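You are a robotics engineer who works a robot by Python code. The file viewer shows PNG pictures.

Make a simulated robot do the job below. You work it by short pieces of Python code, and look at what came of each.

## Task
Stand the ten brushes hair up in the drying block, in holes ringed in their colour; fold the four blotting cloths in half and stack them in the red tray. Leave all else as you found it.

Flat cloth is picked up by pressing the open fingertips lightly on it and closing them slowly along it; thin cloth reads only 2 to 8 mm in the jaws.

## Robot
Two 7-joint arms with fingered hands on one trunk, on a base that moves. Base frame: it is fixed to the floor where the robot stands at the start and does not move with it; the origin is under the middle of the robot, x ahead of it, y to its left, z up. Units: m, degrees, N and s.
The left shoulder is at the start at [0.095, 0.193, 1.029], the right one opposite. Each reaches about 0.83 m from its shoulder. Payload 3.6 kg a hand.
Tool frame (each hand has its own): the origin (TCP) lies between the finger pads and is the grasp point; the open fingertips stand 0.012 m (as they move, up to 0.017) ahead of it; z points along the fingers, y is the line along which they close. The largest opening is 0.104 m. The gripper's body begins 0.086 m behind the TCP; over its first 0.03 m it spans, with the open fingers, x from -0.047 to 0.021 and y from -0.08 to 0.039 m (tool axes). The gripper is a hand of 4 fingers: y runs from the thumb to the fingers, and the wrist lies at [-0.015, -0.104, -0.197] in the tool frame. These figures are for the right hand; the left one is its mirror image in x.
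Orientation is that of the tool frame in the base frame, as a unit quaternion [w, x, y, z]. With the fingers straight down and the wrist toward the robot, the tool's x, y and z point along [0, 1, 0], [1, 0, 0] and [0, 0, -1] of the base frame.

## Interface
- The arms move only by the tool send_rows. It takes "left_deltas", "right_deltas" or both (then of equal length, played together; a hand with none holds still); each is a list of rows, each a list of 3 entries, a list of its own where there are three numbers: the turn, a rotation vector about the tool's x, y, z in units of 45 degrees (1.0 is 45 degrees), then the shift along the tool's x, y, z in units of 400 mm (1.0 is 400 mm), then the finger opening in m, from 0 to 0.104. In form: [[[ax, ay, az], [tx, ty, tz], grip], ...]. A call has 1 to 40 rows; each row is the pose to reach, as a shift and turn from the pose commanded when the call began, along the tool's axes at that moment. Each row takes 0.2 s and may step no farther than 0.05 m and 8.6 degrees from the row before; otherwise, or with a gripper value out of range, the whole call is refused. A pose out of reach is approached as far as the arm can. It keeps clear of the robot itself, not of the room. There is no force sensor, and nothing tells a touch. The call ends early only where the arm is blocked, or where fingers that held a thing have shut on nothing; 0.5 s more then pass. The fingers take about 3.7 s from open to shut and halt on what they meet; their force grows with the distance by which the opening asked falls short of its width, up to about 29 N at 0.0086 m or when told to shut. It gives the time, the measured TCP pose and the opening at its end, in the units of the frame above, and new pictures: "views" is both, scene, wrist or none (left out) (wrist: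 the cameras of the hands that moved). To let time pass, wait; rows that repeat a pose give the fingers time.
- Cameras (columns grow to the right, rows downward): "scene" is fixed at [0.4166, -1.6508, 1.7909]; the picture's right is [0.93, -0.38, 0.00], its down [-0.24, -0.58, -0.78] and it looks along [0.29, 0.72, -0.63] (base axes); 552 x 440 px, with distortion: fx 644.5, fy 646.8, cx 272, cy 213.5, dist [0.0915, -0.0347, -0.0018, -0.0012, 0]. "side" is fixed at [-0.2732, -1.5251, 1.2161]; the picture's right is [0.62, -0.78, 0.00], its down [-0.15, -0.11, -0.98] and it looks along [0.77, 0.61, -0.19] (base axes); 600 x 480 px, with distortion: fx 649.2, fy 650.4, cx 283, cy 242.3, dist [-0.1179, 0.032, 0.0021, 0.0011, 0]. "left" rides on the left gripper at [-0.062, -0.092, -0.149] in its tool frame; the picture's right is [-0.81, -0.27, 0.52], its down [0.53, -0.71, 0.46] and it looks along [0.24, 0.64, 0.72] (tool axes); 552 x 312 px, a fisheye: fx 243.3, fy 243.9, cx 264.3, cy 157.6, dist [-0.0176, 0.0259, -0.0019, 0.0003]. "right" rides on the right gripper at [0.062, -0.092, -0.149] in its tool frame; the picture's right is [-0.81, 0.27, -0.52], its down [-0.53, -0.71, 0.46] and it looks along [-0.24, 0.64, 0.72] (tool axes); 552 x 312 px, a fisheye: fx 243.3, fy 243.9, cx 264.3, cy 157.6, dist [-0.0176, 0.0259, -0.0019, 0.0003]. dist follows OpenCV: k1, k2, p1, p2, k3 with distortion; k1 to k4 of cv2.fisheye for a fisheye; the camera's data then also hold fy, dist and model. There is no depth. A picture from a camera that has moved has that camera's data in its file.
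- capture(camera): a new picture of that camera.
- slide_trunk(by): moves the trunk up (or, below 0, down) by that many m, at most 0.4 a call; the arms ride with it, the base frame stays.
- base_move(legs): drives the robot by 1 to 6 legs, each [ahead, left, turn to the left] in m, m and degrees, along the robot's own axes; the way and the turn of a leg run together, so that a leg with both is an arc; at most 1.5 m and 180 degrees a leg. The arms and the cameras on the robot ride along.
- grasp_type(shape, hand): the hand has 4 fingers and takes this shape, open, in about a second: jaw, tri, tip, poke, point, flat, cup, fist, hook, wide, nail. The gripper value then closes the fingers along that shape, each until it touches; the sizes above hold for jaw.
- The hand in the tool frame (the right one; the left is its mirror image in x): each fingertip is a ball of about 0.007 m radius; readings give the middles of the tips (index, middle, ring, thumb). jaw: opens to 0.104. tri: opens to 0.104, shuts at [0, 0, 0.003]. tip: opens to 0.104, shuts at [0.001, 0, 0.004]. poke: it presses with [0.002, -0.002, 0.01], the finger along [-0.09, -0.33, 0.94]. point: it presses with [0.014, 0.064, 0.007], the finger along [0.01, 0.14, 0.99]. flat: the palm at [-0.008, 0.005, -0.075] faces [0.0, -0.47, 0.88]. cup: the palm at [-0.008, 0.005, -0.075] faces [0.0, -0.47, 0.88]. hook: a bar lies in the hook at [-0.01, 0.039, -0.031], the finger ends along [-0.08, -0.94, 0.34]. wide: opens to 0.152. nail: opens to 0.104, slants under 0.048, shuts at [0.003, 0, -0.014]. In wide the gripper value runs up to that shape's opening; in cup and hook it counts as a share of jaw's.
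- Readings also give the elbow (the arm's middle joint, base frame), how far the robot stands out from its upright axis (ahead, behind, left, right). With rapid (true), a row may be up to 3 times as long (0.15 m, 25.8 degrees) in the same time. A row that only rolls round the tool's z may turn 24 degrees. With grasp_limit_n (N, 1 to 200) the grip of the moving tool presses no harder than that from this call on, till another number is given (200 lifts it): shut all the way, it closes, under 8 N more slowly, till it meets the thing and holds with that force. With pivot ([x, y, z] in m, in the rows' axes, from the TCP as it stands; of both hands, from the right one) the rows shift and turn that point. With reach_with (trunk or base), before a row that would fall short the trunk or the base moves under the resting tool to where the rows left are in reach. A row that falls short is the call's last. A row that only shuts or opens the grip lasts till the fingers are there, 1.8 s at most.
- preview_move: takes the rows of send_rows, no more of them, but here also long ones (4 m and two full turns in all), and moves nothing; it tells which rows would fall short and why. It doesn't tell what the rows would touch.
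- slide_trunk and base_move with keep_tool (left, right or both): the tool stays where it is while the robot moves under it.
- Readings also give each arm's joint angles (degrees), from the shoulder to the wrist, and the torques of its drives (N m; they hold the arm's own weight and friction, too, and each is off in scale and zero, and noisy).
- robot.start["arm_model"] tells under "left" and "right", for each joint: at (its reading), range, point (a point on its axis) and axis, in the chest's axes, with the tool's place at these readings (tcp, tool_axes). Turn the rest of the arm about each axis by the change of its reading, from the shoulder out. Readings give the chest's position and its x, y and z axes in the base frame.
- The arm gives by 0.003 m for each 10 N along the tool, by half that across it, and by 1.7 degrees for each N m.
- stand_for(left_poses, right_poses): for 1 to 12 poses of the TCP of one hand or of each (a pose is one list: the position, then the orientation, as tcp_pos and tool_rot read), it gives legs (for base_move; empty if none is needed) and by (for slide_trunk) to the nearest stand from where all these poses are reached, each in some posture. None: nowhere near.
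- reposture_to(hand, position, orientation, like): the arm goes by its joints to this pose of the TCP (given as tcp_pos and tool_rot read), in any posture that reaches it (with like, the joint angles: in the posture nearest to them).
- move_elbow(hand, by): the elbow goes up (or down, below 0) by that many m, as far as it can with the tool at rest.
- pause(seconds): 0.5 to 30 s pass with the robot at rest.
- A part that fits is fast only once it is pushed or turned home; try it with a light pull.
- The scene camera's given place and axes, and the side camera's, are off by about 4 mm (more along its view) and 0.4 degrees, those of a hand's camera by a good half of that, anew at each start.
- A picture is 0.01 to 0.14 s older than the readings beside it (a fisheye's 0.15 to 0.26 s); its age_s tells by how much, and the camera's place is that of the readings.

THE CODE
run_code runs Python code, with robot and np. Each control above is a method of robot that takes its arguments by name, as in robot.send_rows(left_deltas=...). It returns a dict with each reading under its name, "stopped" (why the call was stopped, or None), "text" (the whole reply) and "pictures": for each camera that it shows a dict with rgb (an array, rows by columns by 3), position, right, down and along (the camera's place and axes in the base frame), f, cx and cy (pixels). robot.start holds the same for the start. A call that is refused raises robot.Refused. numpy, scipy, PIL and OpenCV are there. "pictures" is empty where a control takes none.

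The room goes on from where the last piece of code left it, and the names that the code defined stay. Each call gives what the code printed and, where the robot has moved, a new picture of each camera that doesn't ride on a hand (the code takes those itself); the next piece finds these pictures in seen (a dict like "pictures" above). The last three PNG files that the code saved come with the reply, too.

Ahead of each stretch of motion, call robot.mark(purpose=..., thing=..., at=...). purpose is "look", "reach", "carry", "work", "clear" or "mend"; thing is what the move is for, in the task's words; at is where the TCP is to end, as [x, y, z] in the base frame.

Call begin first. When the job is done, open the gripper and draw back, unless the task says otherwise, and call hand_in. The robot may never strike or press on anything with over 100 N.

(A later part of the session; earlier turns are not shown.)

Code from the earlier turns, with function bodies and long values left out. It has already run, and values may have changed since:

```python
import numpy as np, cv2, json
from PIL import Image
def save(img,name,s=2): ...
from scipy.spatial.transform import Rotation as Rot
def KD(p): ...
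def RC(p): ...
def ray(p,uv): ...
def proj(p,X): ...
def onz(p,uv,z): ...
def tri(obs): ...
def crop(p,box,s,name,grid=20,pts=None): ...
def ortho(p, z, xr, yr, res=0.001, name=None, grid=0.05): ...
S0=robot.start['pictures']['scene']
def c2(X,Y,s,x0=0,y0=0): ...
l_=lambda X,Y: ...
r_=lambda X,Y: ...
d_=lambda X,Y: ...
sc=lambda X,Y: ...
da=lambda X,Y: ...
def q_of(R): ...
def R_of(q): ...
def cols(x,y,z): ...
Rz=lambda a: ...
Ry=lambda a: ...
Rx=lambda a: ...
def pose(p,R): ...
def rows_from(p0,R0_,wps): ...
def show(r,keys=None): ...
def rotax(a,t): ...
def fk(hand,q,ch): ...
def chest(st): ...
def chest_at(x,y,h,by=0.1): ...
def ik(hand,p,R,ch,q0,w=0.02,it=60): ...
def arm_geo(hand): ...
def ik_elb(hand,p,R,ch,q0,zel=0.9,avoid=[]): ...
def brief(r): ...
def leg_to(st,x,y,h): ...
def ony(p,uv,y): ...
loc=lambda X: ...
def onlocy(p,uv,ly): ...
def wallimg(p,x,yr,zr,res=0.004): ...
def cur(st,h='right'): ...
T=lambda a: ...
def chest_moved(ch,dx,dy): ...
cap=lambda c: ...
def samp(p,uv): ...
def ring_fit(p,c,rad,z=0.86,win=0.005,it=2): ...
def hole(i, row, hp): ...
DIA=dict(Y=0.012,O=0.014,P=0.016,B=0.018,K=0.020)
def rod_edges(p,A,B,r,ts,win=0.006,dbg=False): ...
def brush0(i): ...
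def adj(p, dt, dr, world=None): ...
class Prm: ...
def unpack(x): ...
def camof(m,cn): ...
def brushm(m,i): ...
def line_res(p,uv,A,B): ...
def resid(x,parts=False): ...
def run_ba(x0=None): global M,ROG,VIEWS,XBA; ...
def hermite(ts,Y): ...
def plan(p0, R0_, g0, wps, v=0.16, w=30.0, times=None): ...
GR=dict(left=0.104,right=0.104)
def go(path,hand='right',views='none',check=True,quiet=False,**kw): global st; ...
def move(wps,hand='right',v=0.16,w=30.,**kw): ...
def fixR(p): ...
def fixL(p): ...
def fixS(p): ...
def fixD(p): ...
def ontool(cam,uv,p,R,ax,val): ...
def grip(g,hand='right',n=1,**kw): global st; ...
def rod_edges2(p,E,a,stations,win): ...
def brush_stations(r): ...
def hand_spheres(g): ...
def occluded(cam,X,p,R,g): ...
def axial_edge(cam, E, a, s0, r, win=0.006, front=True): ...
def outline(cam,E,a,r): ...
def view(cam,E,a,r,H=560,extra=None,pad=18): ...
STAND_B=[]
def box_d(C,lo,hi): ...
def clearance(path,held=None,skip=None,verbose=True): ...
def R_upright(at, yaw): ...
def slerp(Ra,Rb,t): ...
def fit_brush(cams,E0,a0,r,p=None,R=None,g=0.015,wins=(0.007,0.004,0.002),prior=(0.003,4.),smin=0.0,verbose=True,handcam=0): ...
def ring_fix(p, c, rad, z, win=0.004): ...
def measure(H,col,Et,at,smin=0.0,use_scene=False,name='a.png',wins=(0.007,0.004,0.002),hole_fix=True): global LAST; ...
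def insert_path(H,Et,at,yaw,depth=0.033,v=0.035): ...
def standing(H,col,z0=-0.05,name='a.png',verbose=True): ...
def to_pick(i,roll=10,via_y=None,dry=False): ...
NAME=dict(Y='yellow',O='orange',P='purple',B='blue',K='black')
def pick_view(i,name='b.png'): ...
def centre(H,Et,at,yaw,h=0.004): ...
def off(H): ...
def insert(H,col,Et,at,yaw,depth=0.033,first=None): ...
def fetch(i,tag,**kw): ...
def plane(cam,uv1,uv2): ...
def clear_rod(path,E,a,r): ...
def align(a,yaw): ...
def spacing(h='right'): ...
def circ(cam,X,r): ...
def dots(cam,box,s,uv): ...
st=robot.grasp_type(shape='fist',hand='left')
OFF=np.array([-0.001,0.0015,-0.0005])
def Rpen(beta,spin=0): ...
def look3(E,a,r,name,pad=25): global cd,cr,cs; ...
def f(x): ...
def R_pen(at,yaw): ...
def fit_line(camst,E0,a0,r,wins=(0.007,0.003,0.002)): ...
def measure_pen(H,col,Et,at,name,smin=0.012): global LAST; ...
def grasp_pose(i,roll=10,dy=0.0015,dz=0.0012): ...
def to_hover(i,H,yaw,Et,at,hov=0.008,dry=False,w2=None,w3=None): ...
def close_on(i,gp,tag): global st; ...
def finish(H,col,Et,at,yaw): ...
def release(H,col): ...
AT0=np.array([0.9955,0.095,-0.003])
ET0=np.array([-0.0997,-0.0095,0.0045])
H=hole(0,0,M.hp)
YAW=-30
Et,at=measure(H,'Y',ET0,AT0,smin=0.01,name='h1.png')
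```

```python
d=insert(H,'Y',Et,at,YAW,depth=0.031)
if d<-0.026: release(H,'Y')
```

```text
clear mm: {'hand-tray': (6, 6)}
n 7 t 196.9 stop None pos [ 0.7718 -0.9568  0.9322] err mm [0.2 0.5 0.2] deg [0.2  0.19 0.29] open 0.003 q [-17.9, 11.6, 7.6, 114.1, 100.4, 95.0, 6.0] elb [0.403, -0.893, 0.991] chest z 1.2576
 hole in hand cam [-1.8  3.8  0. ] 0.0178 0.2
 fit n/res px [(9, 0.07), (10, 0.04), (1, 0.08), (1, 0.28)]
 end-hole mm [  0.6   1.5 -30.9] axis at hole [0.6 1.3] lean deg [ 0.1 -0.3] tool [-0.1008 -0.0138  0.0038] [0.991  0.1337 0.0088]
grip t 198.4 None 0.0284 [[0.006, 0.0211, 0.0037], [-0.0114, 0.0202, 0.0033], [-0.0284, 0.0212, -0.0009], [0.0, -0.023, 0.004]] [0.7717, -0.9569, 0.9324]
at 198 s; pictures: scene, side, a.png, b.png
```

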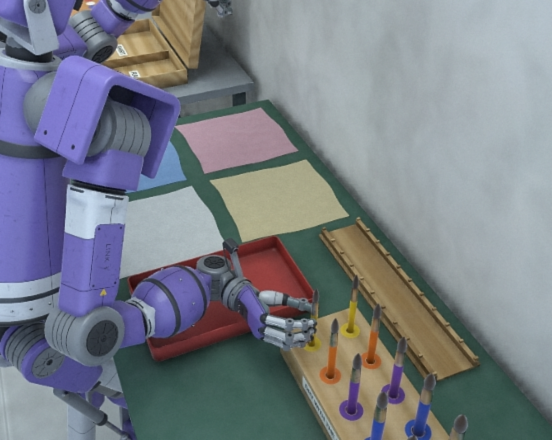

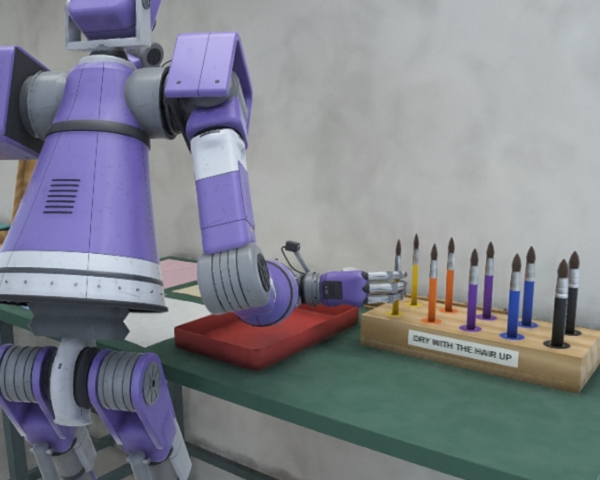

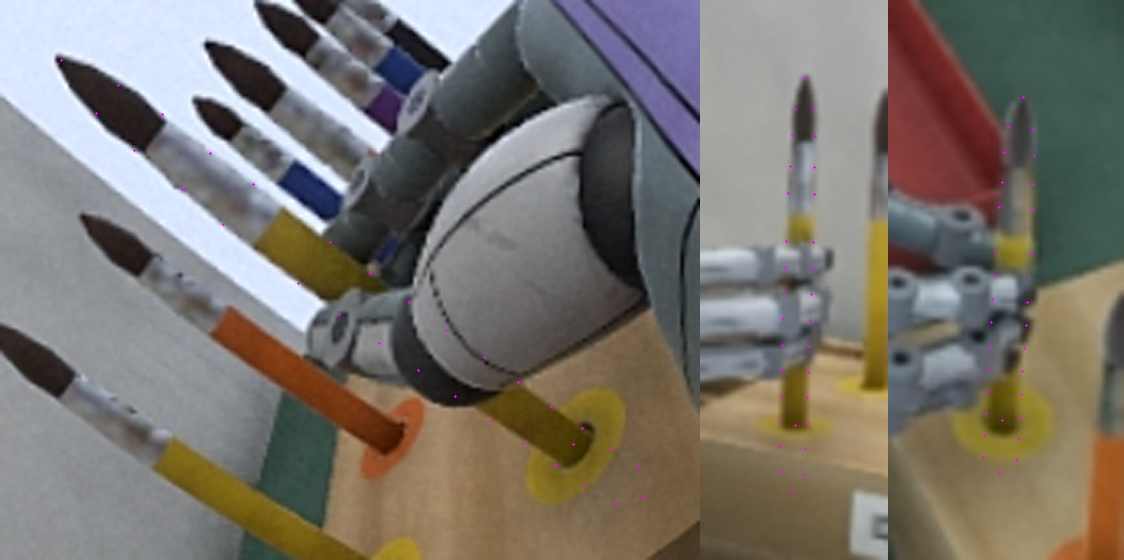

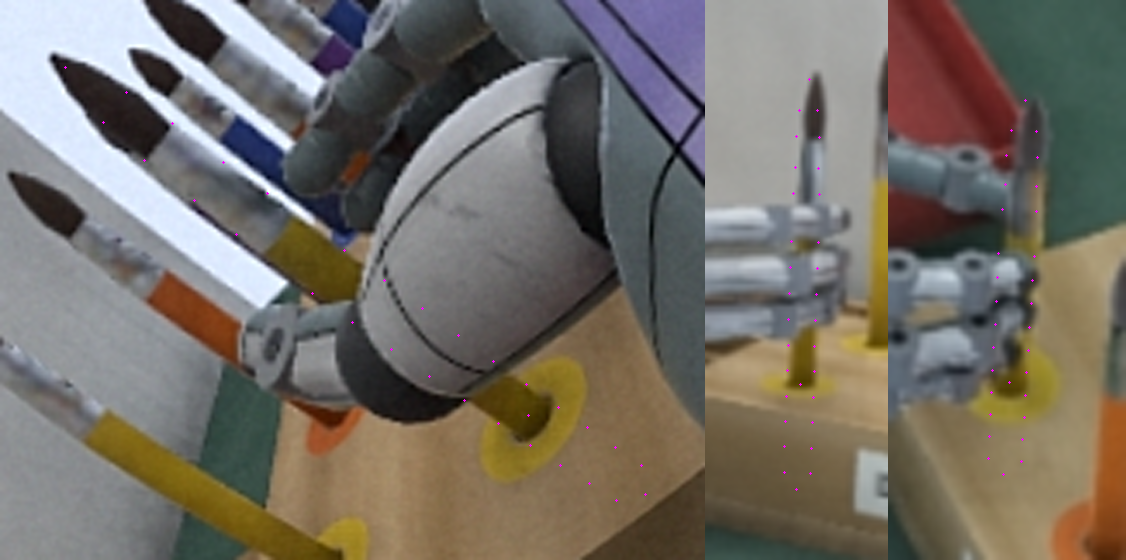

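```python
Rnat=cols([0,1,0],[1,0,0],[0,0,-1])
def chestB(x,y,h): return Rz(h)@np.array([0.0274,0,1.2575])+np.array([x,y,0]), Rz(h)@Ry(19.43)
def pair(c,yaw,half=0.095,tilt=0):
    R=Rz(yaw)@Ry(-tilt)@Rnat; u=Rz(yaw)@np.array([0,1.,0]); c=np.array(c,float)
    return dict(left=(c+half*u,R),right=(c-half*u,R))
def segdist(a0,a1,b0,b1):
    A=np.linspace(a0,a1,12);B=np.linspace(b0,b1,12); return np.linalg.norm(A[:,None]-B[None],axis=2).min()
def evalpair(b,c,yaw,tilt=0,q0=None,pr=True):
    ch=chestB(*b); ps=pair(c,yaw,tilt=tilt); out={}
    for h in ('left','right'):
        out[h]=ik_elb(h,ps[h][0],ps[h][1],ch,q0[h] if q0 else [30,15,10,90,0,-50,0],zel=0.96)
    d=segdist(out['left'][2][3],out['left'][2][5],out['right'][2][3],out['right'][2][5])
    if pr: print(b,c,yaw,'fore dist %.2f'%d); [print('    ',h,np.round(out[h][0]),'e %.3f'%out[h][1],'elb',np.round(out[h][2][3],2),'mg',round(out[h][3])) for h in out]
    return {h:out[h][0] for h in out}
for b,c in [((0.10,-0.47,0),[0.60,-0.468,0.81]),((0.28,-0.46,0),[0.916,-0.46,0.81]),((0.27,-0.25,0),[0.91,-0.16,0.81])]:
    q=evalpair(b,c,0)
qt=dict(left=[40,20,0,60,60,-60,-40],right=[20,10,20,100,-50,-80,50])
for b in [(0.28,-0.36,-45),(0.25,-0.42,-35),(0.3,-0.32,-55),(0.22,-0.45,-25)]:
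    evalpair(b,[0.674,-0.80,0.93],-89,0,qt); evalpair(b,[0.674,-0.695,0.825],-89,15,qt)
```

```text
(0.1, -0.47, 0) [0.6, -0.468, 0.81] 0 fore dist 0.22
     left [ 36.  17. -33.  99.   2. -73.  36.] e 0.000 elb [ 0.26 -0.2   0.97] mg 40
     right [ 35.  15. -31.  99.   1. -73.  34.] e 0.000 elb [ 0.25 -0.73  0.96] mg 38
(0.28, -0.46, 0) [0.916, -0.46, 0.81] 0 fore dist 0.22
     left [ 60.   8. -36.  60.  10. -58.  30.] e 0.000 elb [ 0.55 -0.24  1.03] mg 31
     right [ 60.   8. -36.  60.  10. -58.  31.] e 0.000 elb [ 0.55 -0.68  1.03] mg 31
(0.27, -0.25, 0) [0.91, -0.16, 0.81] 0 fore dist 0.22
     left [ 56.  13. -23.  61.  15. -56.  15.] e 0.000 elb [0.52 0.   1.02] mg 36
     right [ 81.   5. -84.  47.  33. -50.  61.] e 0.000 elb [ 0.59 -0.44  1.1 ] mg 28
(0.28, -0.36, -45) [0.674, -0.8, 0.93] -89 fore dist 0.20
     left [ 78.  10. -42.  53.  53. -63. -21.] e 0.000 elb [ 0.67 -0.43  1.11] mg 33
     right [  46.   -6.  -23.   98.  -30. -107.   54.] e 0.000 elb [ 0.32 -0.62  0.99] mg 8
(0.28, -0.36, -45) [0.674, -0.695, 0.825] -89 fore dist 0.19
     left [ 46.  21. -24.  76.  58. -49. -39.] e 0.000 elb [ 0.63 -0.3   1.  ] mg 44
     right [ 31.  -6. -45.  90. -49. -98.  80.] e 0.000 elb [ 0.27 -0.55  0.95] mg 17
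(0.25, -0.42, -35) [0.674, -0.8, 0.93] -89 fore dist 0.19
     left [ 82.   7. -52.  48.  63. -61. -27.] e 0.000 elb [ 0.64 -0.44  1.12] mg 30
     right [  40.  -11.  -17.  104.  -42. -109.   53.] e 0.000 elb [ 0.33 -0.62  0.98] mg 6
(0.25, -0.42, -35) [0.674, -0.695, 0.825] -89 fore dist 0.17
     left [ 51.  18. -26.  69.  65. -53. -50.] e 0.000 elb [ 0.59 -0.32  1.01] mg 41
     right [  27.  -12.  -39.   89.  -58. -100.   82.] e 0.000 elb [ 0.27 -0.57  0.95] mg 11
(0.3, -0.32, -55) [0.674, -0.8, 0.93] -89 fore dist 0.21
     left [ 73.  15. -34.  59.  46. -66. -15.] e 0.000 elb [ 0.69 -0.42  1.09] mg 38
     right [  60.    4.  -43.   88.   -6. -105.   69.] e 0.000 elb [ 0.29 -0.65  1.03] mg 10
(0.3, -0.32, -55) [0.674, -0.695, 0.825] -89 fore dist 0.20
     left [ 39.  23. -15.  81.  51. -49. -32.] e 0.000 elb [ 0.65 -0.28  0.99] mg 46
     right [ 38.  -5. -53.  86. -40. -95.  80.] e 0.000 elb [ 0.27 -0.53  0.96] mg 18
(0.22, -0.45, -25) [0.674, -0.8, 0.93] -89 fore dist 0.16
     left [ 97. -10. -85.  14. 109. -52. -51.] e 0.003 elb [ 0.58 -0.49  1.19] mg 12
     right [  38.  -13.  -10.  107.  -48. -110.   53.] e 0.000 elb [ 0.33 -0.63  0.97] mg 5
(0.22, -0.45, -25) [0.674, -0.695, 0.825] -89 fore dist 0.15
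     left [ 63.  11. -38.  51.  77. -51. -62.] e 0.000 elb [ 0.57 -0.35  1.04] mg 34
     right [  27.  -14.  -33.   88.  -61. -103.   85.] e 0.000 elb [ 0.28 -0.59  0.96] mg 9
at 198 s; pictures: none, as the robot has not moved
```

```python
def ortho_raw(p,z,xr,yr,res=0.001): return ortho(p,z,xr,yr,res,None,grid=0)
XR=(0.42,1.10);YR=(-0.66,0.02)
im=ortho_raw(fixS(S0),0.801,XR,YR).astype(float)
CL={}
for nm,c in dict(blue=(0.6,-0.16),white=(0.6,-0.46),pink=(0.91,-0.16),yellow=(0.91,-0.46)).items():
    r0,c0=int((XR[1]-c[0])*1000),int((YR[1]-c[1])*1000); col=im[r0-20:r0+20,c0-20:c0+20].mean((0,1)); bg=np.array([58,98,85.])
    d=np.linalg.norm(im-col,axis=2)<0.5*np.linalg.norm(col-bg)
    n,lab=cv2.connectedComponents(d.astype(np.uint8)); m=lab==lab[r0,c0]
    rr,cc=np.nonzero(m); X=XR[1]-rr/1000; Y=YR[1]-cc/1000
    ym=np.mean([np.median([Y[np.abs(X-x)<0.001].min() for x in c[0]+np.arange(-0.1,0.1,0.01)]),np.median([Y[np.abs(X-x)<0.001].max() for x in c[0]+np.arange(-0.1,0.1,0.01)])])
    xm=np.mean(X); yl=Y[np.abs(X-xm)<0.01].max(); yr=Y[np.abs(X-xm)<0.01].min()
    out=[]
    for y in (yl-0.036,yr+0.036):
        k=np.abs(Y-y)<0.012; out.append([X[k].mean(),y,np.ptp(X[k])])
    CL[nm]=np.array(out); print(nm,'side edges',round(yl,3),round(yr,3),np.round(out,4).tolist())
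S2=fixS(S0); print('tray rim corners',onz(S2,[c2(*k,2.5) for k in [(322,697),(388,873),(690,591),(788,742)]],0.84))
ortho(S2,0.84,(0.48,0.88),(-0.88,-0.6),0.0005,'t.png',grid=0.02)
p,R=cur(st); z=R[:,2]*[1,1,0]; z/=np.linalg.norm(z); pr_=p-0.04*z+[0,0,0.035]
q0,e,pts,mg=ik_elb('right',pr_,R,chest(st),st['right_joint angles'],zel=0.99); print(np.round(q0))
ch=chestB(0.28,-0.46,0); qT,e,pts,mg=ik_elb('right',np.array([0.90,-0.555,0.96]),Rnat,ch,[60,20,20,70,0,-70,0],zel=1.0); print(np.round(qT),pts[3])
for s in np.linspace(0,1,9):
    Pp,Rr,pts,ax=fk('right',q0+(qT-q0)*s,ch); print(np.round(Pp,3),np.round(pts[3],2),np.round(pts[5],2))
```

```text
blue side edges -0.036 -0.302 [[0.6, -0.072, 0.269], [0.5907, -0.266, 0.273]]
white side edges -0.337 -0.596 [[0.5984, -0.373, 0.273], [0.6044, -0.56, 0.27]]
pink side edges -0.03 -0.294 [[0.9082, -0.066, 0.272], [0.9144, -0.258, 0.272]]
yellow side edges -0.33 -0.595 [[0.9194, -0.366, 0.27], [0.9142, -0.559, 0.271]]
tray rim corners [[ 0.5054 -0.6463  0.84  ]
 [ 0.511  -0.8468  0.84  ]
 [ 0.8387 -0.6372  0.84  ]
 [ 0.8414 -0.8384  0.84  ]]
[-23.   1.   9. 125.  93.  90.   1.]
[ 65.  13. -32.  84.  15. -84.  30.] [ 0.5624 -0.7054  1.0518]
[ 0.432 -0.924  0.967] [ 0.14 -0.67  1.  ] [ 0.42 -0.7   0.94]
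[ 0.585 -0.871  0.988] [ 0.19 -0.67  0.97] [ 0.48 -0.68  0.93]
[ 0.711 -0.775  1.021] [ 0.25 -0.68  0.95] [ 0.54 -0.66  0.94]
[ 0.797 -0.656  1.045] [ 0.3  -0.68  0.94] [ 0.59 -0.64  0.96]
[ 0.844 -0.544  1.045] [ 0.36 -0.69  0.94] [ 0.64 -0.62  0.99]
[ 0.865 -0.466  1.017] [ 0.42 -0.69  0.95] [ 0.69 -0.6   1.02]
[ 0.879 -0.444  0.977] [ 0.47 -0.7   0.98] [ 0.73 -0.59  1.06]
[ 0.892 -0.479  0.95 ] [ 0.52 -0.7   1.01] [ 0.77 -0.58  1.11]
[ 0.9   -0.555  0.96 ] [ 0.56 -0.71  1.05] [ 0.8  -0.57  1.16]
at 198 s; pictures: t.png
```

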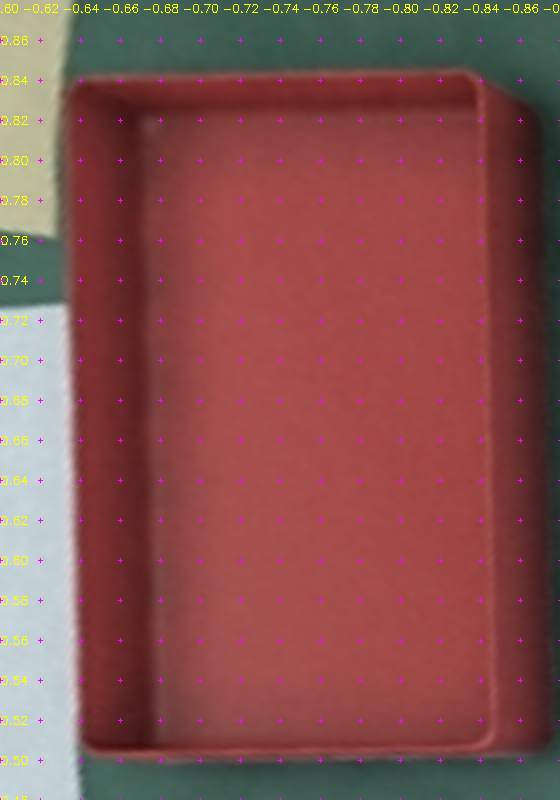

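```python
robot.mark(purpose="clear",thing="yellow brush",at=[float(k) for k in pr_])
move([(p-0.028*z+[0,0,0.012],R,0.03,0.08),(pr_,R,0.05,0.06)])
robot.mark(purpose="reach",thing="yellow blotting cloth",at=[0.914,-0.559,0.811])
st=robot.grasp_type(shape='jaw',hand='left'); GR['left']=0.104; print(st['left_fingertips'])
def base_pose(st):
    c,Rc=chest(st); h=np.degrees(np.arctan2(-Rc[0,1],Rc[1,1])); return (c-Rz(h)@np.array([0.0274,0,0]))[:2],h
def leg_to(st,x,y,h):
    (x0,y0),h0=base_pose(st); d=Rz(-h0)[:2,:2]@np.array([x-x0,y-y0]); th=np.radians(h-h0)
    if abs(th)>1e-3:
        V=np.array([[np.sin(th),-(1-np.cos(th))],[1-np.cos(th),np.sin(th)]])/th; d=np.linalg.solve(V,d)
    return [float(d[0]),float(d[1]),float(h-h0)]
lg=leg_to(st,0.28,-0.46,0); print(base_pose(st),lg)
st=robot.base_move(legs=[lg]); brief(st)
try:
    st=robot.reposture_to(hand='right',position=[0.90,-0.559,0.96],orientation=q_of(Rnat),like=[float(a) for a in qT]); brief(st)
except robot.Refused as e: print('refused',e)
save(cap('right')['rgb'],'r.png'); save(cap('left')['rgb'],'l.png')
```

```text
n 8 t 200.3 stop None pos [ 0.7368 -0.9374  0.9668] err mm [-0.2 -0.3 -0.6] deg [0. 0. 0.] open 0.0484 q [-23.6, 9.2, 4.6, 124.9, 96.4, 98.3, 1.5] elb [0.373, -0.893, 1.006] chest z 1.2574
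[[-0.006, 0.053, 0.004], [0.0111, 0.055, 0.0041], [0.0267, 0.052, 0.0015], [-0.0022, -0.0548, 0.0039]]
(array([ 0.3749, -0.6101]), np.float64(29.795338979631616)) [-0.05374133445914576, 0.17139788432683278, -29.795338979631616]
{'stopped': None, 'clock': 203.6, 'robot x, y, heading': [0.28, -0.4623, 0.1], 'chest position': [0.3068, -0.4608, 1.2574], 'stands out': [0.67, 0.26, 0.31, 0.49]}
left [0.8723, -0.382, 1.1883] [0.001, 0.706, 0.708, -0.001] 0.098 [91.5, 11.4, -33.2, 87.8, 29.0, -111.1, 34.6] elb [0.627, -0.222, 1.179]
right [0.4321, -0.9245, 0.967] [0.39, 0.635, -0.309, 0.591] 0.0488 [-23.5, 9.2, 4.6, 124.8, 96.4, 98.3, 1.5] elb [0.138, -0.707, 1.006]
{'stopped': None, 'clock': 207.8, 'robot x, y, heading': [0.2799, -0.4621, 0.1], 'chest position': [0.3071, -0.4611, 1.2573], 'stands out': [0.69, 0.26, 0.31, 0.32]}
left [0.8726, -0.3824, 1.1882] [0.001, 0.706, 0.708, -0.001] 0.098 [91.6, 11.4, -33.2, 87.8, 29.0, -111.1, 34.6] elb [0.627, -0.222, 1.179]
right [0.8999, -0.5593, 0.9603] [0.001, 0.707, 0.707, -0.001] 0.0488 [64.3, 12.3, -31.1, 84.1, 14.3, -84.8, 28.9] elb [0.561, -0.705, 1.049]
at 208 s; pictures: scene, side, r.png, l.png
```

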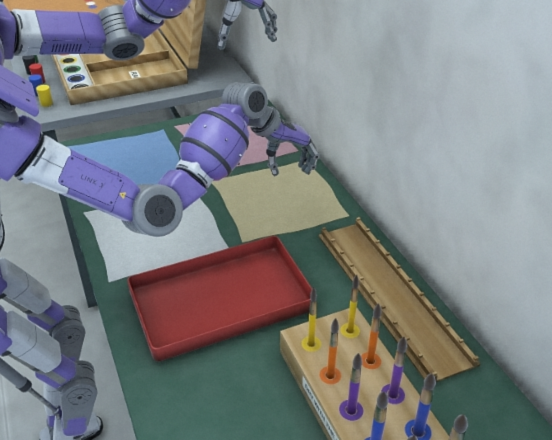

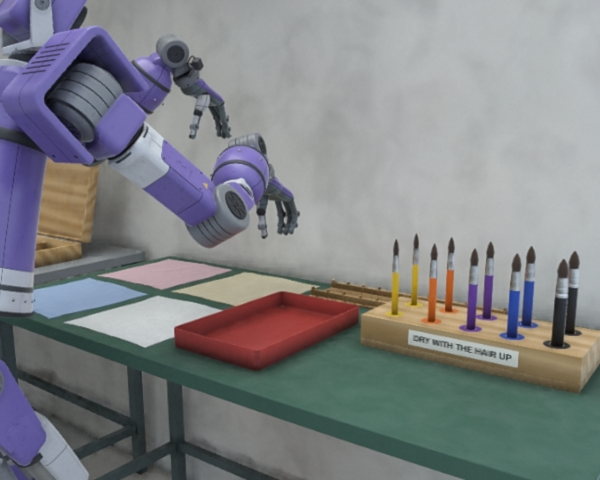

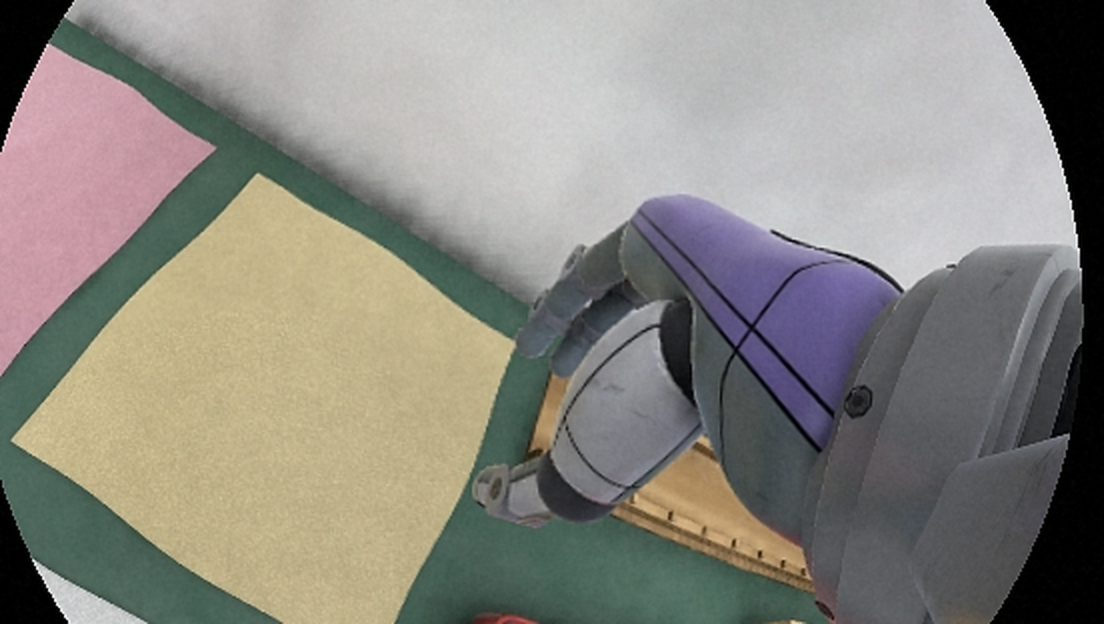

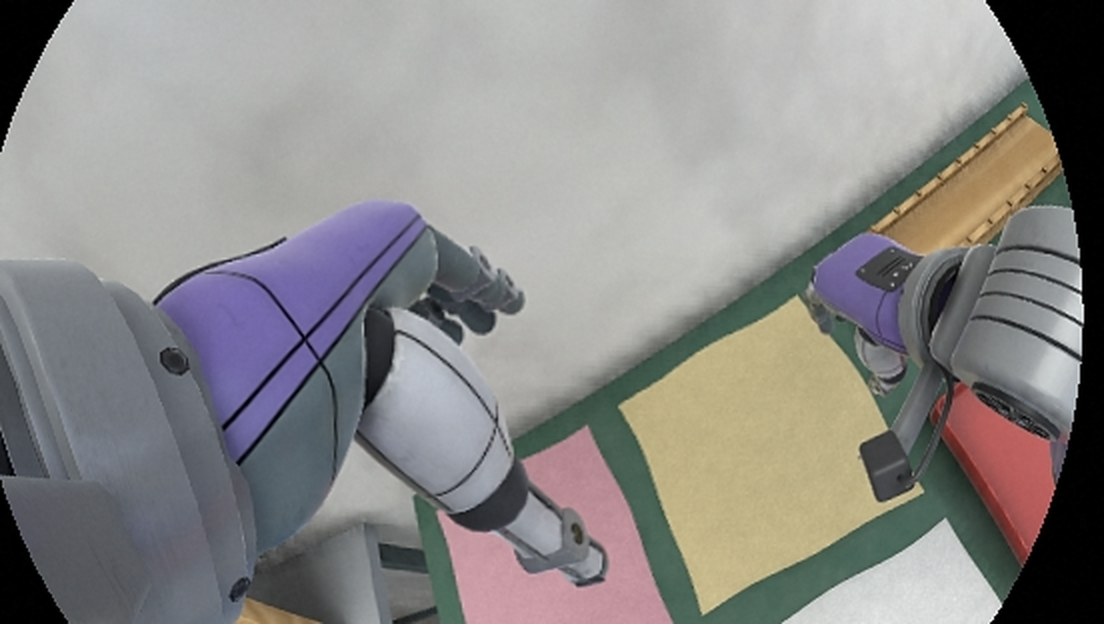

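```python
HANDS=('left','right')
def plan2(wps,v=0.16,w=30.):
    # wps: list of (poses dict, grip, speed); one shared clock for both hands
    ts=[0]; prev={h:cur(st,h) for h in HANDS}
    for k,wp in enumerate(wps):
        ps,g=wp[:2]; vv=wp[2] if len(wp)>2 else v
        dt=max([np.linalg.norm(ps[h][0]-prev[h][0])/vv for h in HANDS]+[np.degrees(Rot.from_matrix(prev[h][1].T@ps[h][1]).magnitude())/w for h in HANDS]+[0.2])
        dt+=0.15*(k==0)+0.15*(k==len(wps)-1); ts.append(ts[-1]+dt); prev=ps
    fs={}
    for h in HANDS:
        p0,R0_=cur(st,h); Y=[np.r_[p0,0,0,0]]+[np.r_[wp[0][h][0],Rot.from_matrix(R0_.T@wp[0][h][1]).as_rotvec()] for wp in wps]; fs[h]=(hermite(ts,Y),R0_)
    n=max(1,int(np.ceil(ts[-1]/0.2-1e-6)))
    while True:
        T_=np.linspace(0,ts[-1],n+1); Z={h:fs[h][0](T_) for h in HANDS}; ok=True
        for h in HANDS:
            Rs=Rot.from_rotvec(Z[h][:,3:]); ok&=np.linalg.norm(np.diff(Z[h][:,:3],axis=0),axis=1).max()<0.048 and np.degrees((Rs[:-1].inv()*Rs[1:]).magnitude()).max()<8.4
        if ok: break
        n+=1
    gs=[wps[min(np.searchsorted(ts[1:],t-1e-9),len(wps)-1)][1] for t in T_]
    return {h:[(Z[h][i,:3],fs[h][1]@Rot.from_rotvec(Z[h][i,3:]).as_matrix(),gs[i]) for i in range(1,n+1)] for h in HANDS}
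def rep(paths=None):
    print('t',st['clock'],'stop',st['stopped'],'chest',st['chest position'])
    for h in HANDS:
        p,R=cur(st,h); print('  ',h,p,'' if paths is None else np.round((p-paths[h][-1][0])*1000,1),'open',st[h+'_opening'],'q',st[h+'_joint angles'],'elb',st[h+'_elbow'],'\n      tips',st[h+'_fingertips'])
def go2(paths,check=True,**kw):
    global st
    n=len(paths['left']); assert n<=40,n
    rows={h+'_deltas':rows_from(*cur(st,h),paths[h]) for h in HANDS}
    if check:
        pv=robot.preview_move(**rows)
        if 'every row is in reach' not in pv['text']: print('PREVIEW',pv['text']); raise RuntimeError('reach')
    st=robot.send_rows(**rows,views='none',**kw)
    for h in HANDS: GR[h]=paths[h][-1][2]
    print('rows',n,end=' '); rep(paths)
    if st['stopped']: raise RuntimeError(st['stopped'])
def pinch_poses(nm,z,tilt=0.8):
    a,b=CL[nm][0,:2],CL[nm][1,:2]; d=a-b; yaw=np.degrees(np.arctan2(-d[0],d[1])); R=Rz(yaw)@Ry(-tilt)@Rnat
    return dict(left=(np.r_[a,z]+OFF*[1,1,0],R),right=(np.r_[b,z]+OFF*[1,1,0],R))
ps=pinch_poses('yellow',0.818); print({h:ps[h][0] for h in HANDS},ps['left'][1]@np.array([0,-0.032,0.003]),ps['left'][1]@np.array([0,0.032,0.004]))
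hi={h:(ps[h][0]+[0,0,0.04],ps[h][1]) for h in HANDS}
go2(plan2([(hi,0.05,0.15),(ps,0.05,0.05)]))
print(st['left_joint torques'],st['right_joint torques'])
save(cap('right')['rgb'],'r.png'); save(cap('left')['rgb'],'l.png')
```

```text
{'left': array([ 0.9184, -0.3645,  0.818 ]), 'right': array([ 0.9132, -0.5575,  0.818 ])} [-0.0319  0.0009 -0.0034] [ 0.032  -0.0009 -0.0036]
rows 17 t 213.8 stop None chest [0.3072, -0.4611, 1.2571]
   left [ 0.9181 -0.3644  0.818 ] [-0.3  0.1 -0. ] open 0.0504 q [63.4, 13.1, -46.0, 61.3, 17.0, -56.7, 35.3] elb [0.554, -0.218, 1.042] 
      tips [[-0.0064, 0.0322, 0.0042], [0.011, 0.0328, 0.0043], [0.0273, 0.0322, 0.0005], [0.0002, -0.0333, 0.0029]]
   right [ 0.9129 -0.5562  0.8175] [-0.3  1.3 -0.5] open 0.0488 q [59.4, 9.8, -37.5, 63.2, 10.0, -59.9, 33.8] elb [0.543, -0.689, 1.027] 
      tips [[0.006, 0.0319, 0.0034], [-0.0116, 0.032, 0.0046], [-0.0275, 0.0331, 0.0], [0.0, -0.0333, 0.003]]
[18.05, -0.4, 4.4, 3.72, -0.25, 0.56, 0.22] [14.97, -0.64, 4.3, 6.49, -0.36, 0.7, -0.09]
at 214 s; pictures: scene, side, r.png, l.png
```

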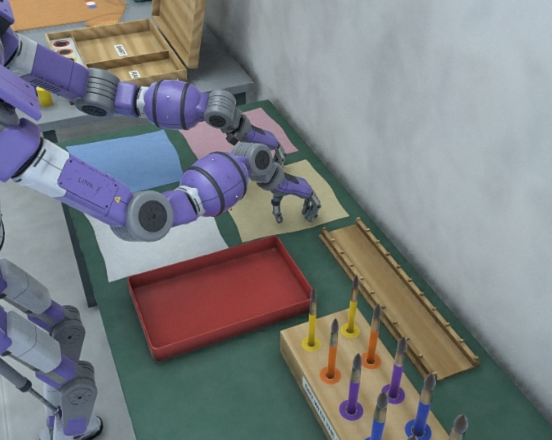

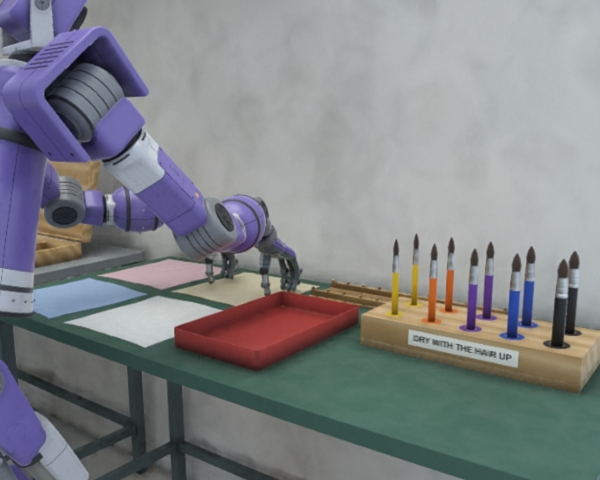

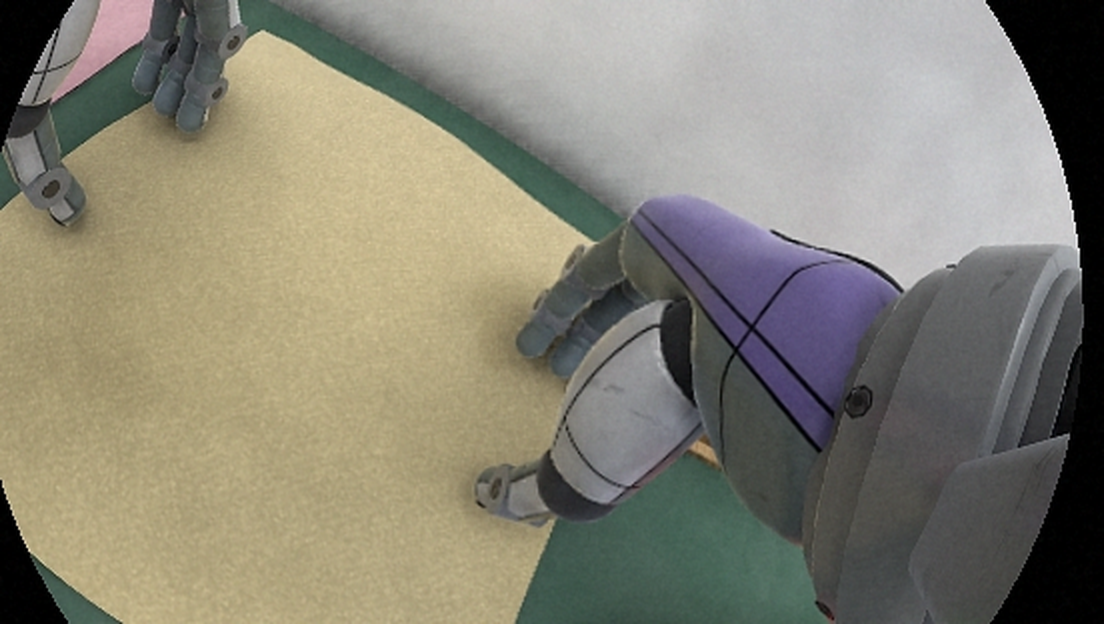

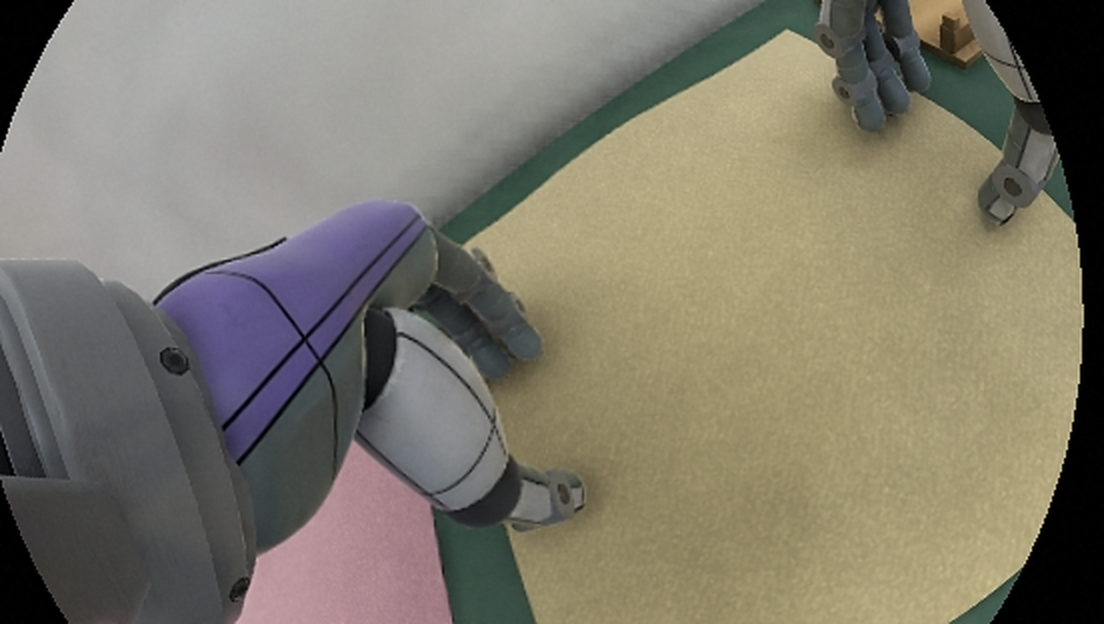

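```python
robot.mark(purpose="work",thing="yellow blotting cloth",at=[0.913,-0.5575,0.81])
go2(plan2([(pinch_poses('yellow',0.8095),0.05,0.02)]))
print(st['left_joint torques'],st['right_joint torques'])
def hands_pic(name,box=(0,0,552,312),s=1.45):
    l,r=cap('left'),cap('right'); Image.fromarray(np.hstack([crop(l,box,s,None,grid=0),crop(r,box,s,None,grid=0)])).save(name); return l,r
l,r=cap('left'),cap('right')
Image.fromarray(np.hstack([crop(l,(390,0,552,130),4.5,None),crop(r,(0,0,162,130),4.5,None)])).save('c1.png')
```

```text
rows 4 t 214.9 stop None chest [0.3062, -0.461, 1.2574]
   left [ 0.9185 -0.3643  0.8123] [0.1 0.2 2.8] open 0.0508 q [63.4, 12.6, -46.0, 59.5, 16.9, -55.3, 35.0] elb [0.554, -0.221, 1.042] 
      tips [[-0.0064, 0.0322, 0.0042], [0.0111, 0.0322, 0.0043], [0.0273, 0.0322, 0.0005], [0.0002, -0.0333, 0.0029]]
   right [ 0.9136 -0.5575  0.8126] [0.4 0.  3.1] open 0.0492 q [59.2, 9.7, -37.6, 62.1, 9.4, -58.4, 33.9] elb [0.542, -0.688, 1.0269] 
      tips [[0.006, 0.0319, 0.0034], [-0.0116, 0.032, 0.0046], [-0.0275, 0.0331, 0.0], [0.0, -0.0333, 0.003]]
[14.52, -0.44, 3.14, 1.73, -0.02, 0.28, 0.18] [11.84, 0.38, 3.56, 4.67, -0.14, 0.14, -0.21]
at 215 s; pictures: scene, side, c1.png
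```

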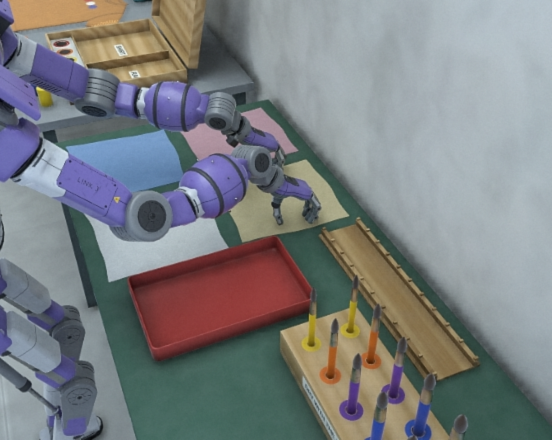

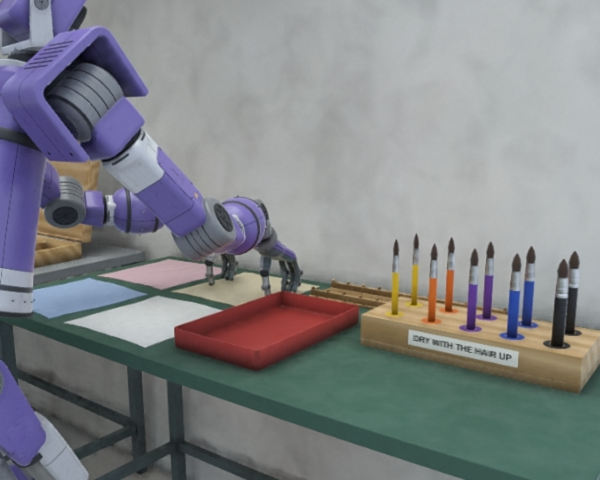

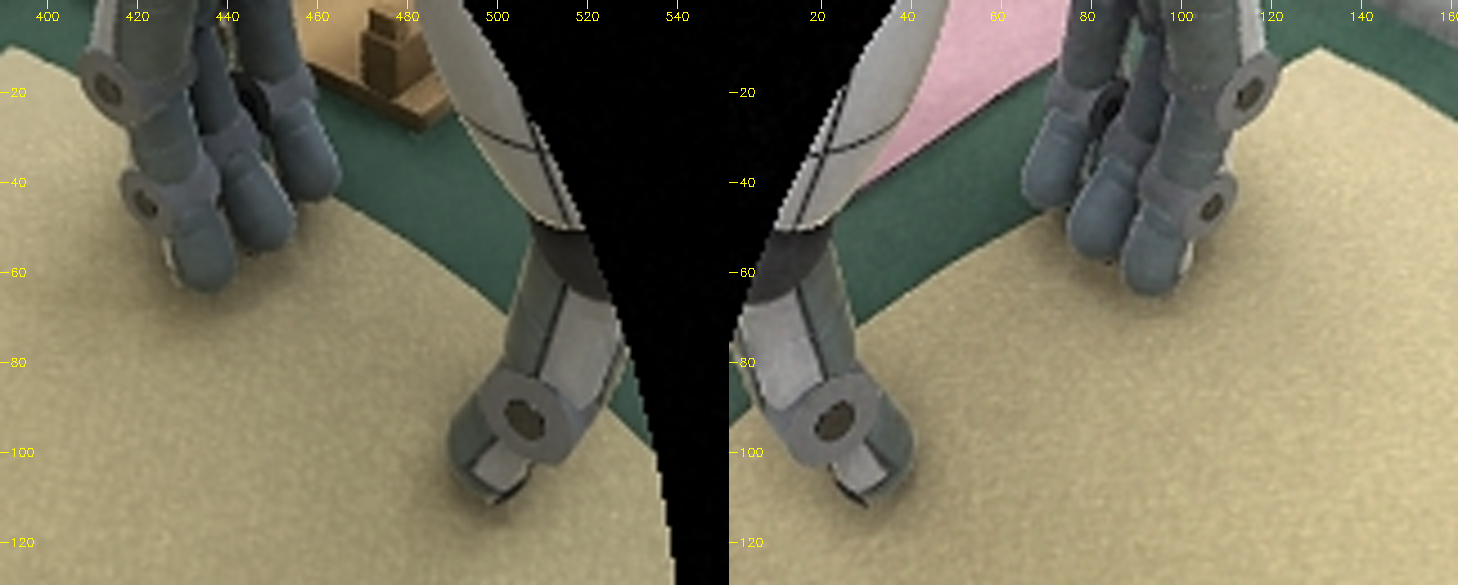

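```python
def grip2(gs,**kw):
    global st
    rows=[[[0,0,0],[0,0,0],g] for g in gs]
    st=robot.send_rows(left_deltas=rows,right_deltas=rows,views='none',**kw); GR['left']=GR['right']=gs[-1]; rep()
grip2([0.04,0.03,0.02,0.01,0.0],grasp_limit_n=20)
l,r=hands_pic('c2.png')
Image.fromarray(np.hstack([crop(l,(390,0,552,130),4.5,None),crop(r,(0,0,162,130),4.5,None)])).save('c1.png')
crop(cap('scene'),(190,110,370,260),5,'c3.png')
```

```text
t 217.4 stop None chest [0.3064, -0.4611, 1.2572]
   left [ 0.919  -0.3651  0.8124]  open 0.01 q [63.3, 12.6, -46.0, 59.7, 16.6, -55.1, 35.2] elb [0.554, -0.221, 1.041] 
      tips [[-0.005, 0.0104, 0.0038], [0.0111, 0.0091, 0.0025], [0.0275, 0.0085, -0.0003], [-0.0009, -0.0026, 0.0002]]
   right [ 0.9127 -0.5582  0.8108]  open 0.012 q [58.9, 9.8, -37.6, 62.2, 9.3, -58.3, 34.0] elb [0.542, -0.689, 1.025] 
      tips [[0.0064, 0.0112, 0.0031], [-0.0108, 0.0125, 0.0025], [-0.0279, 0.0114, 0.0001], [0.001, -0.0018, -0.0008]]
at 217 s; pictures: scene, side, c2.png, c1.png, c3.png
```

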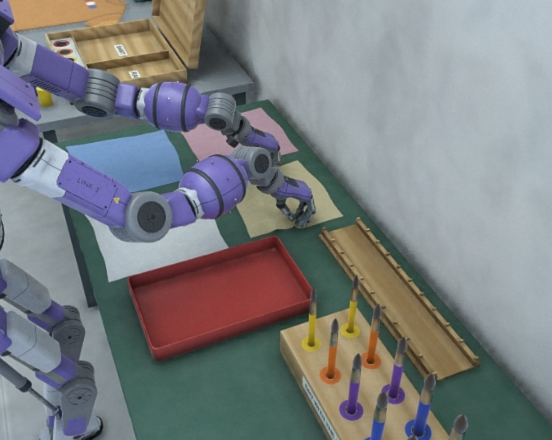

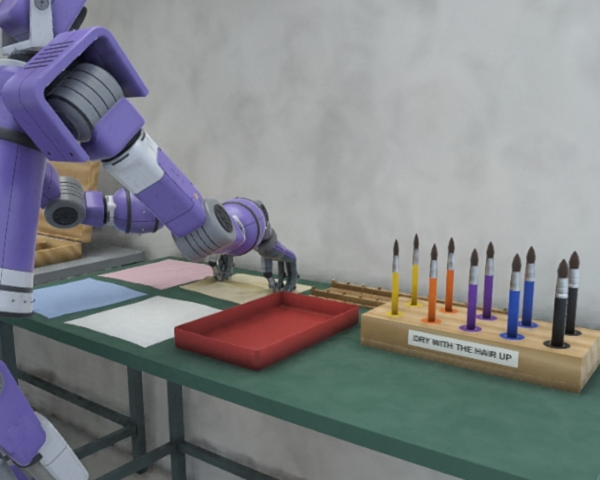

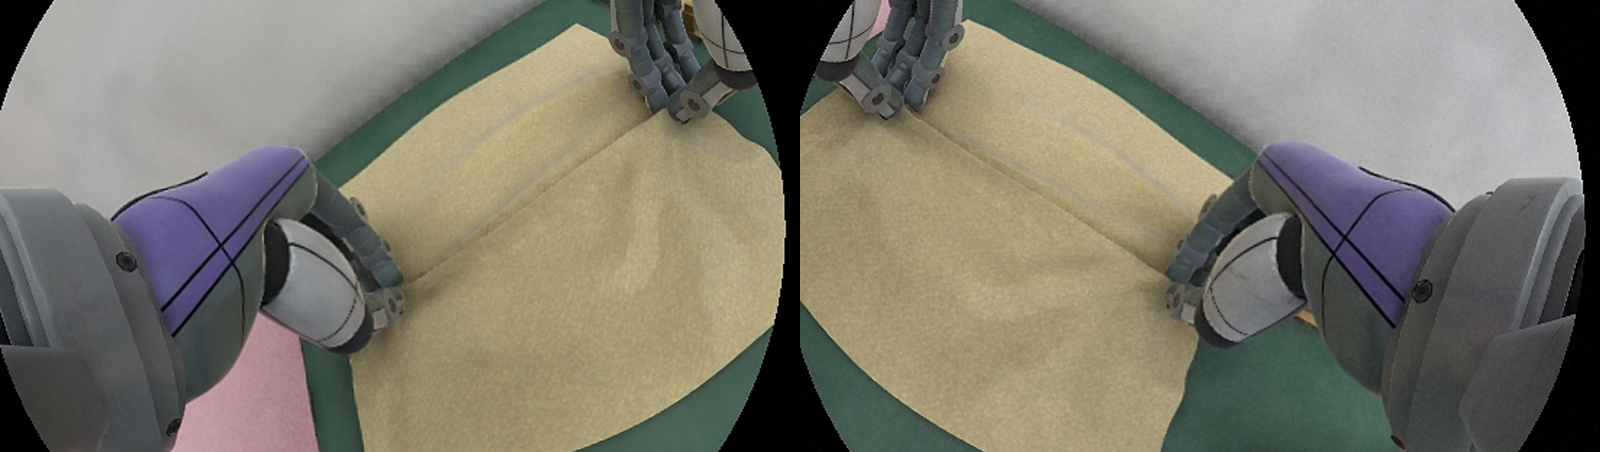

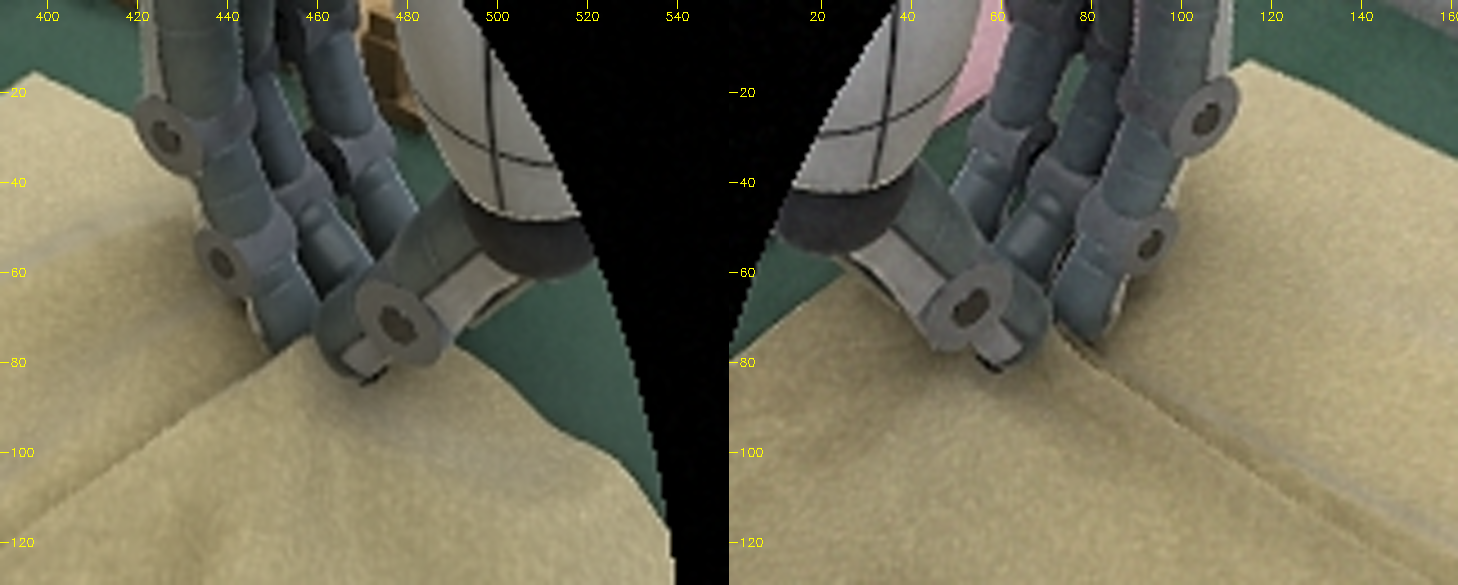

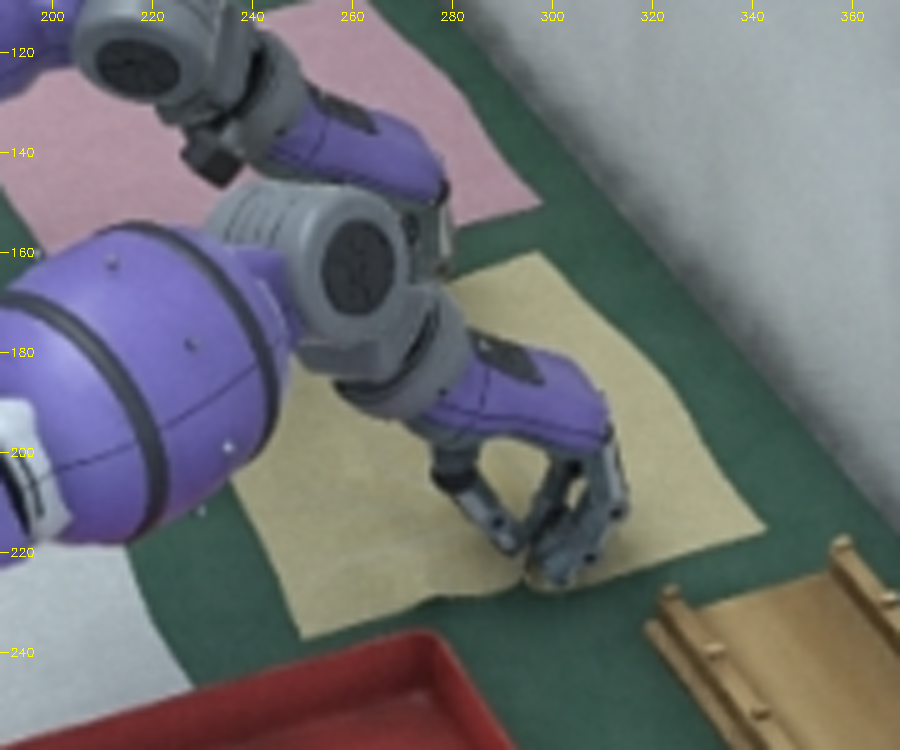

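```python
robot.mark(purpose="work",thing="yellow blotting cloth",at=[0.913,-0.5575,0.97])
p1={h:(cur(st,h)[0]+[0,0,0.03],cur(st,h)[1]) for h in HANDS}; p2={h:(cur(st,h)[0]+[0,0,0.165],cur(st,h)[1]) for h in HANDS}
go2(plan2([(p1,0.0,0.04),(p2,0.0,0.09)]))
l,r=hands_pic('c2.png')
crop(cap('scene'),(190,80,370,260),5,'c3.png'); crop(cap('side'),(150,130,350,320),5,'c4.png')
```

```text
rows 13 t 220.5 stop None chest [0.307, -0.4611, 1.2576]
   left [ 0.9186 -0.3642  0.9749] [-0.4  0.9 -2.5] open 0.005 q [72.5, 17.2, -41.9, 79.4, 23.9, -80.0, 34.1] elb [0.581, -0.194, 1.086] 
      tips [[-0.0067, 0.0114, 0.0041], [0.0115, 0.0057, 0.0018], [0.0265, 0.0031, -0.0001], [-0.0004, -0.0022, 0.0]]
   right [ 0.9137 -0.5585  0.9746] [ 1.  -0.3 -1.2] open 0.0056 q [68.0, 13.1, -34.0, 81.4, 15.9, -83.9, 31.8] elb [0.573, -0.708, 1.065] 
      tips [[0.0074, 0.0111, 0.005], [-0.0107, 0.0087, 0.003], [-0.0269, 0.0059, -0.0004], [0.0011, -0.0017, 0.0005]]
at 221 s; pictures: scene, side, c2.png, c3.png, c4.png
```

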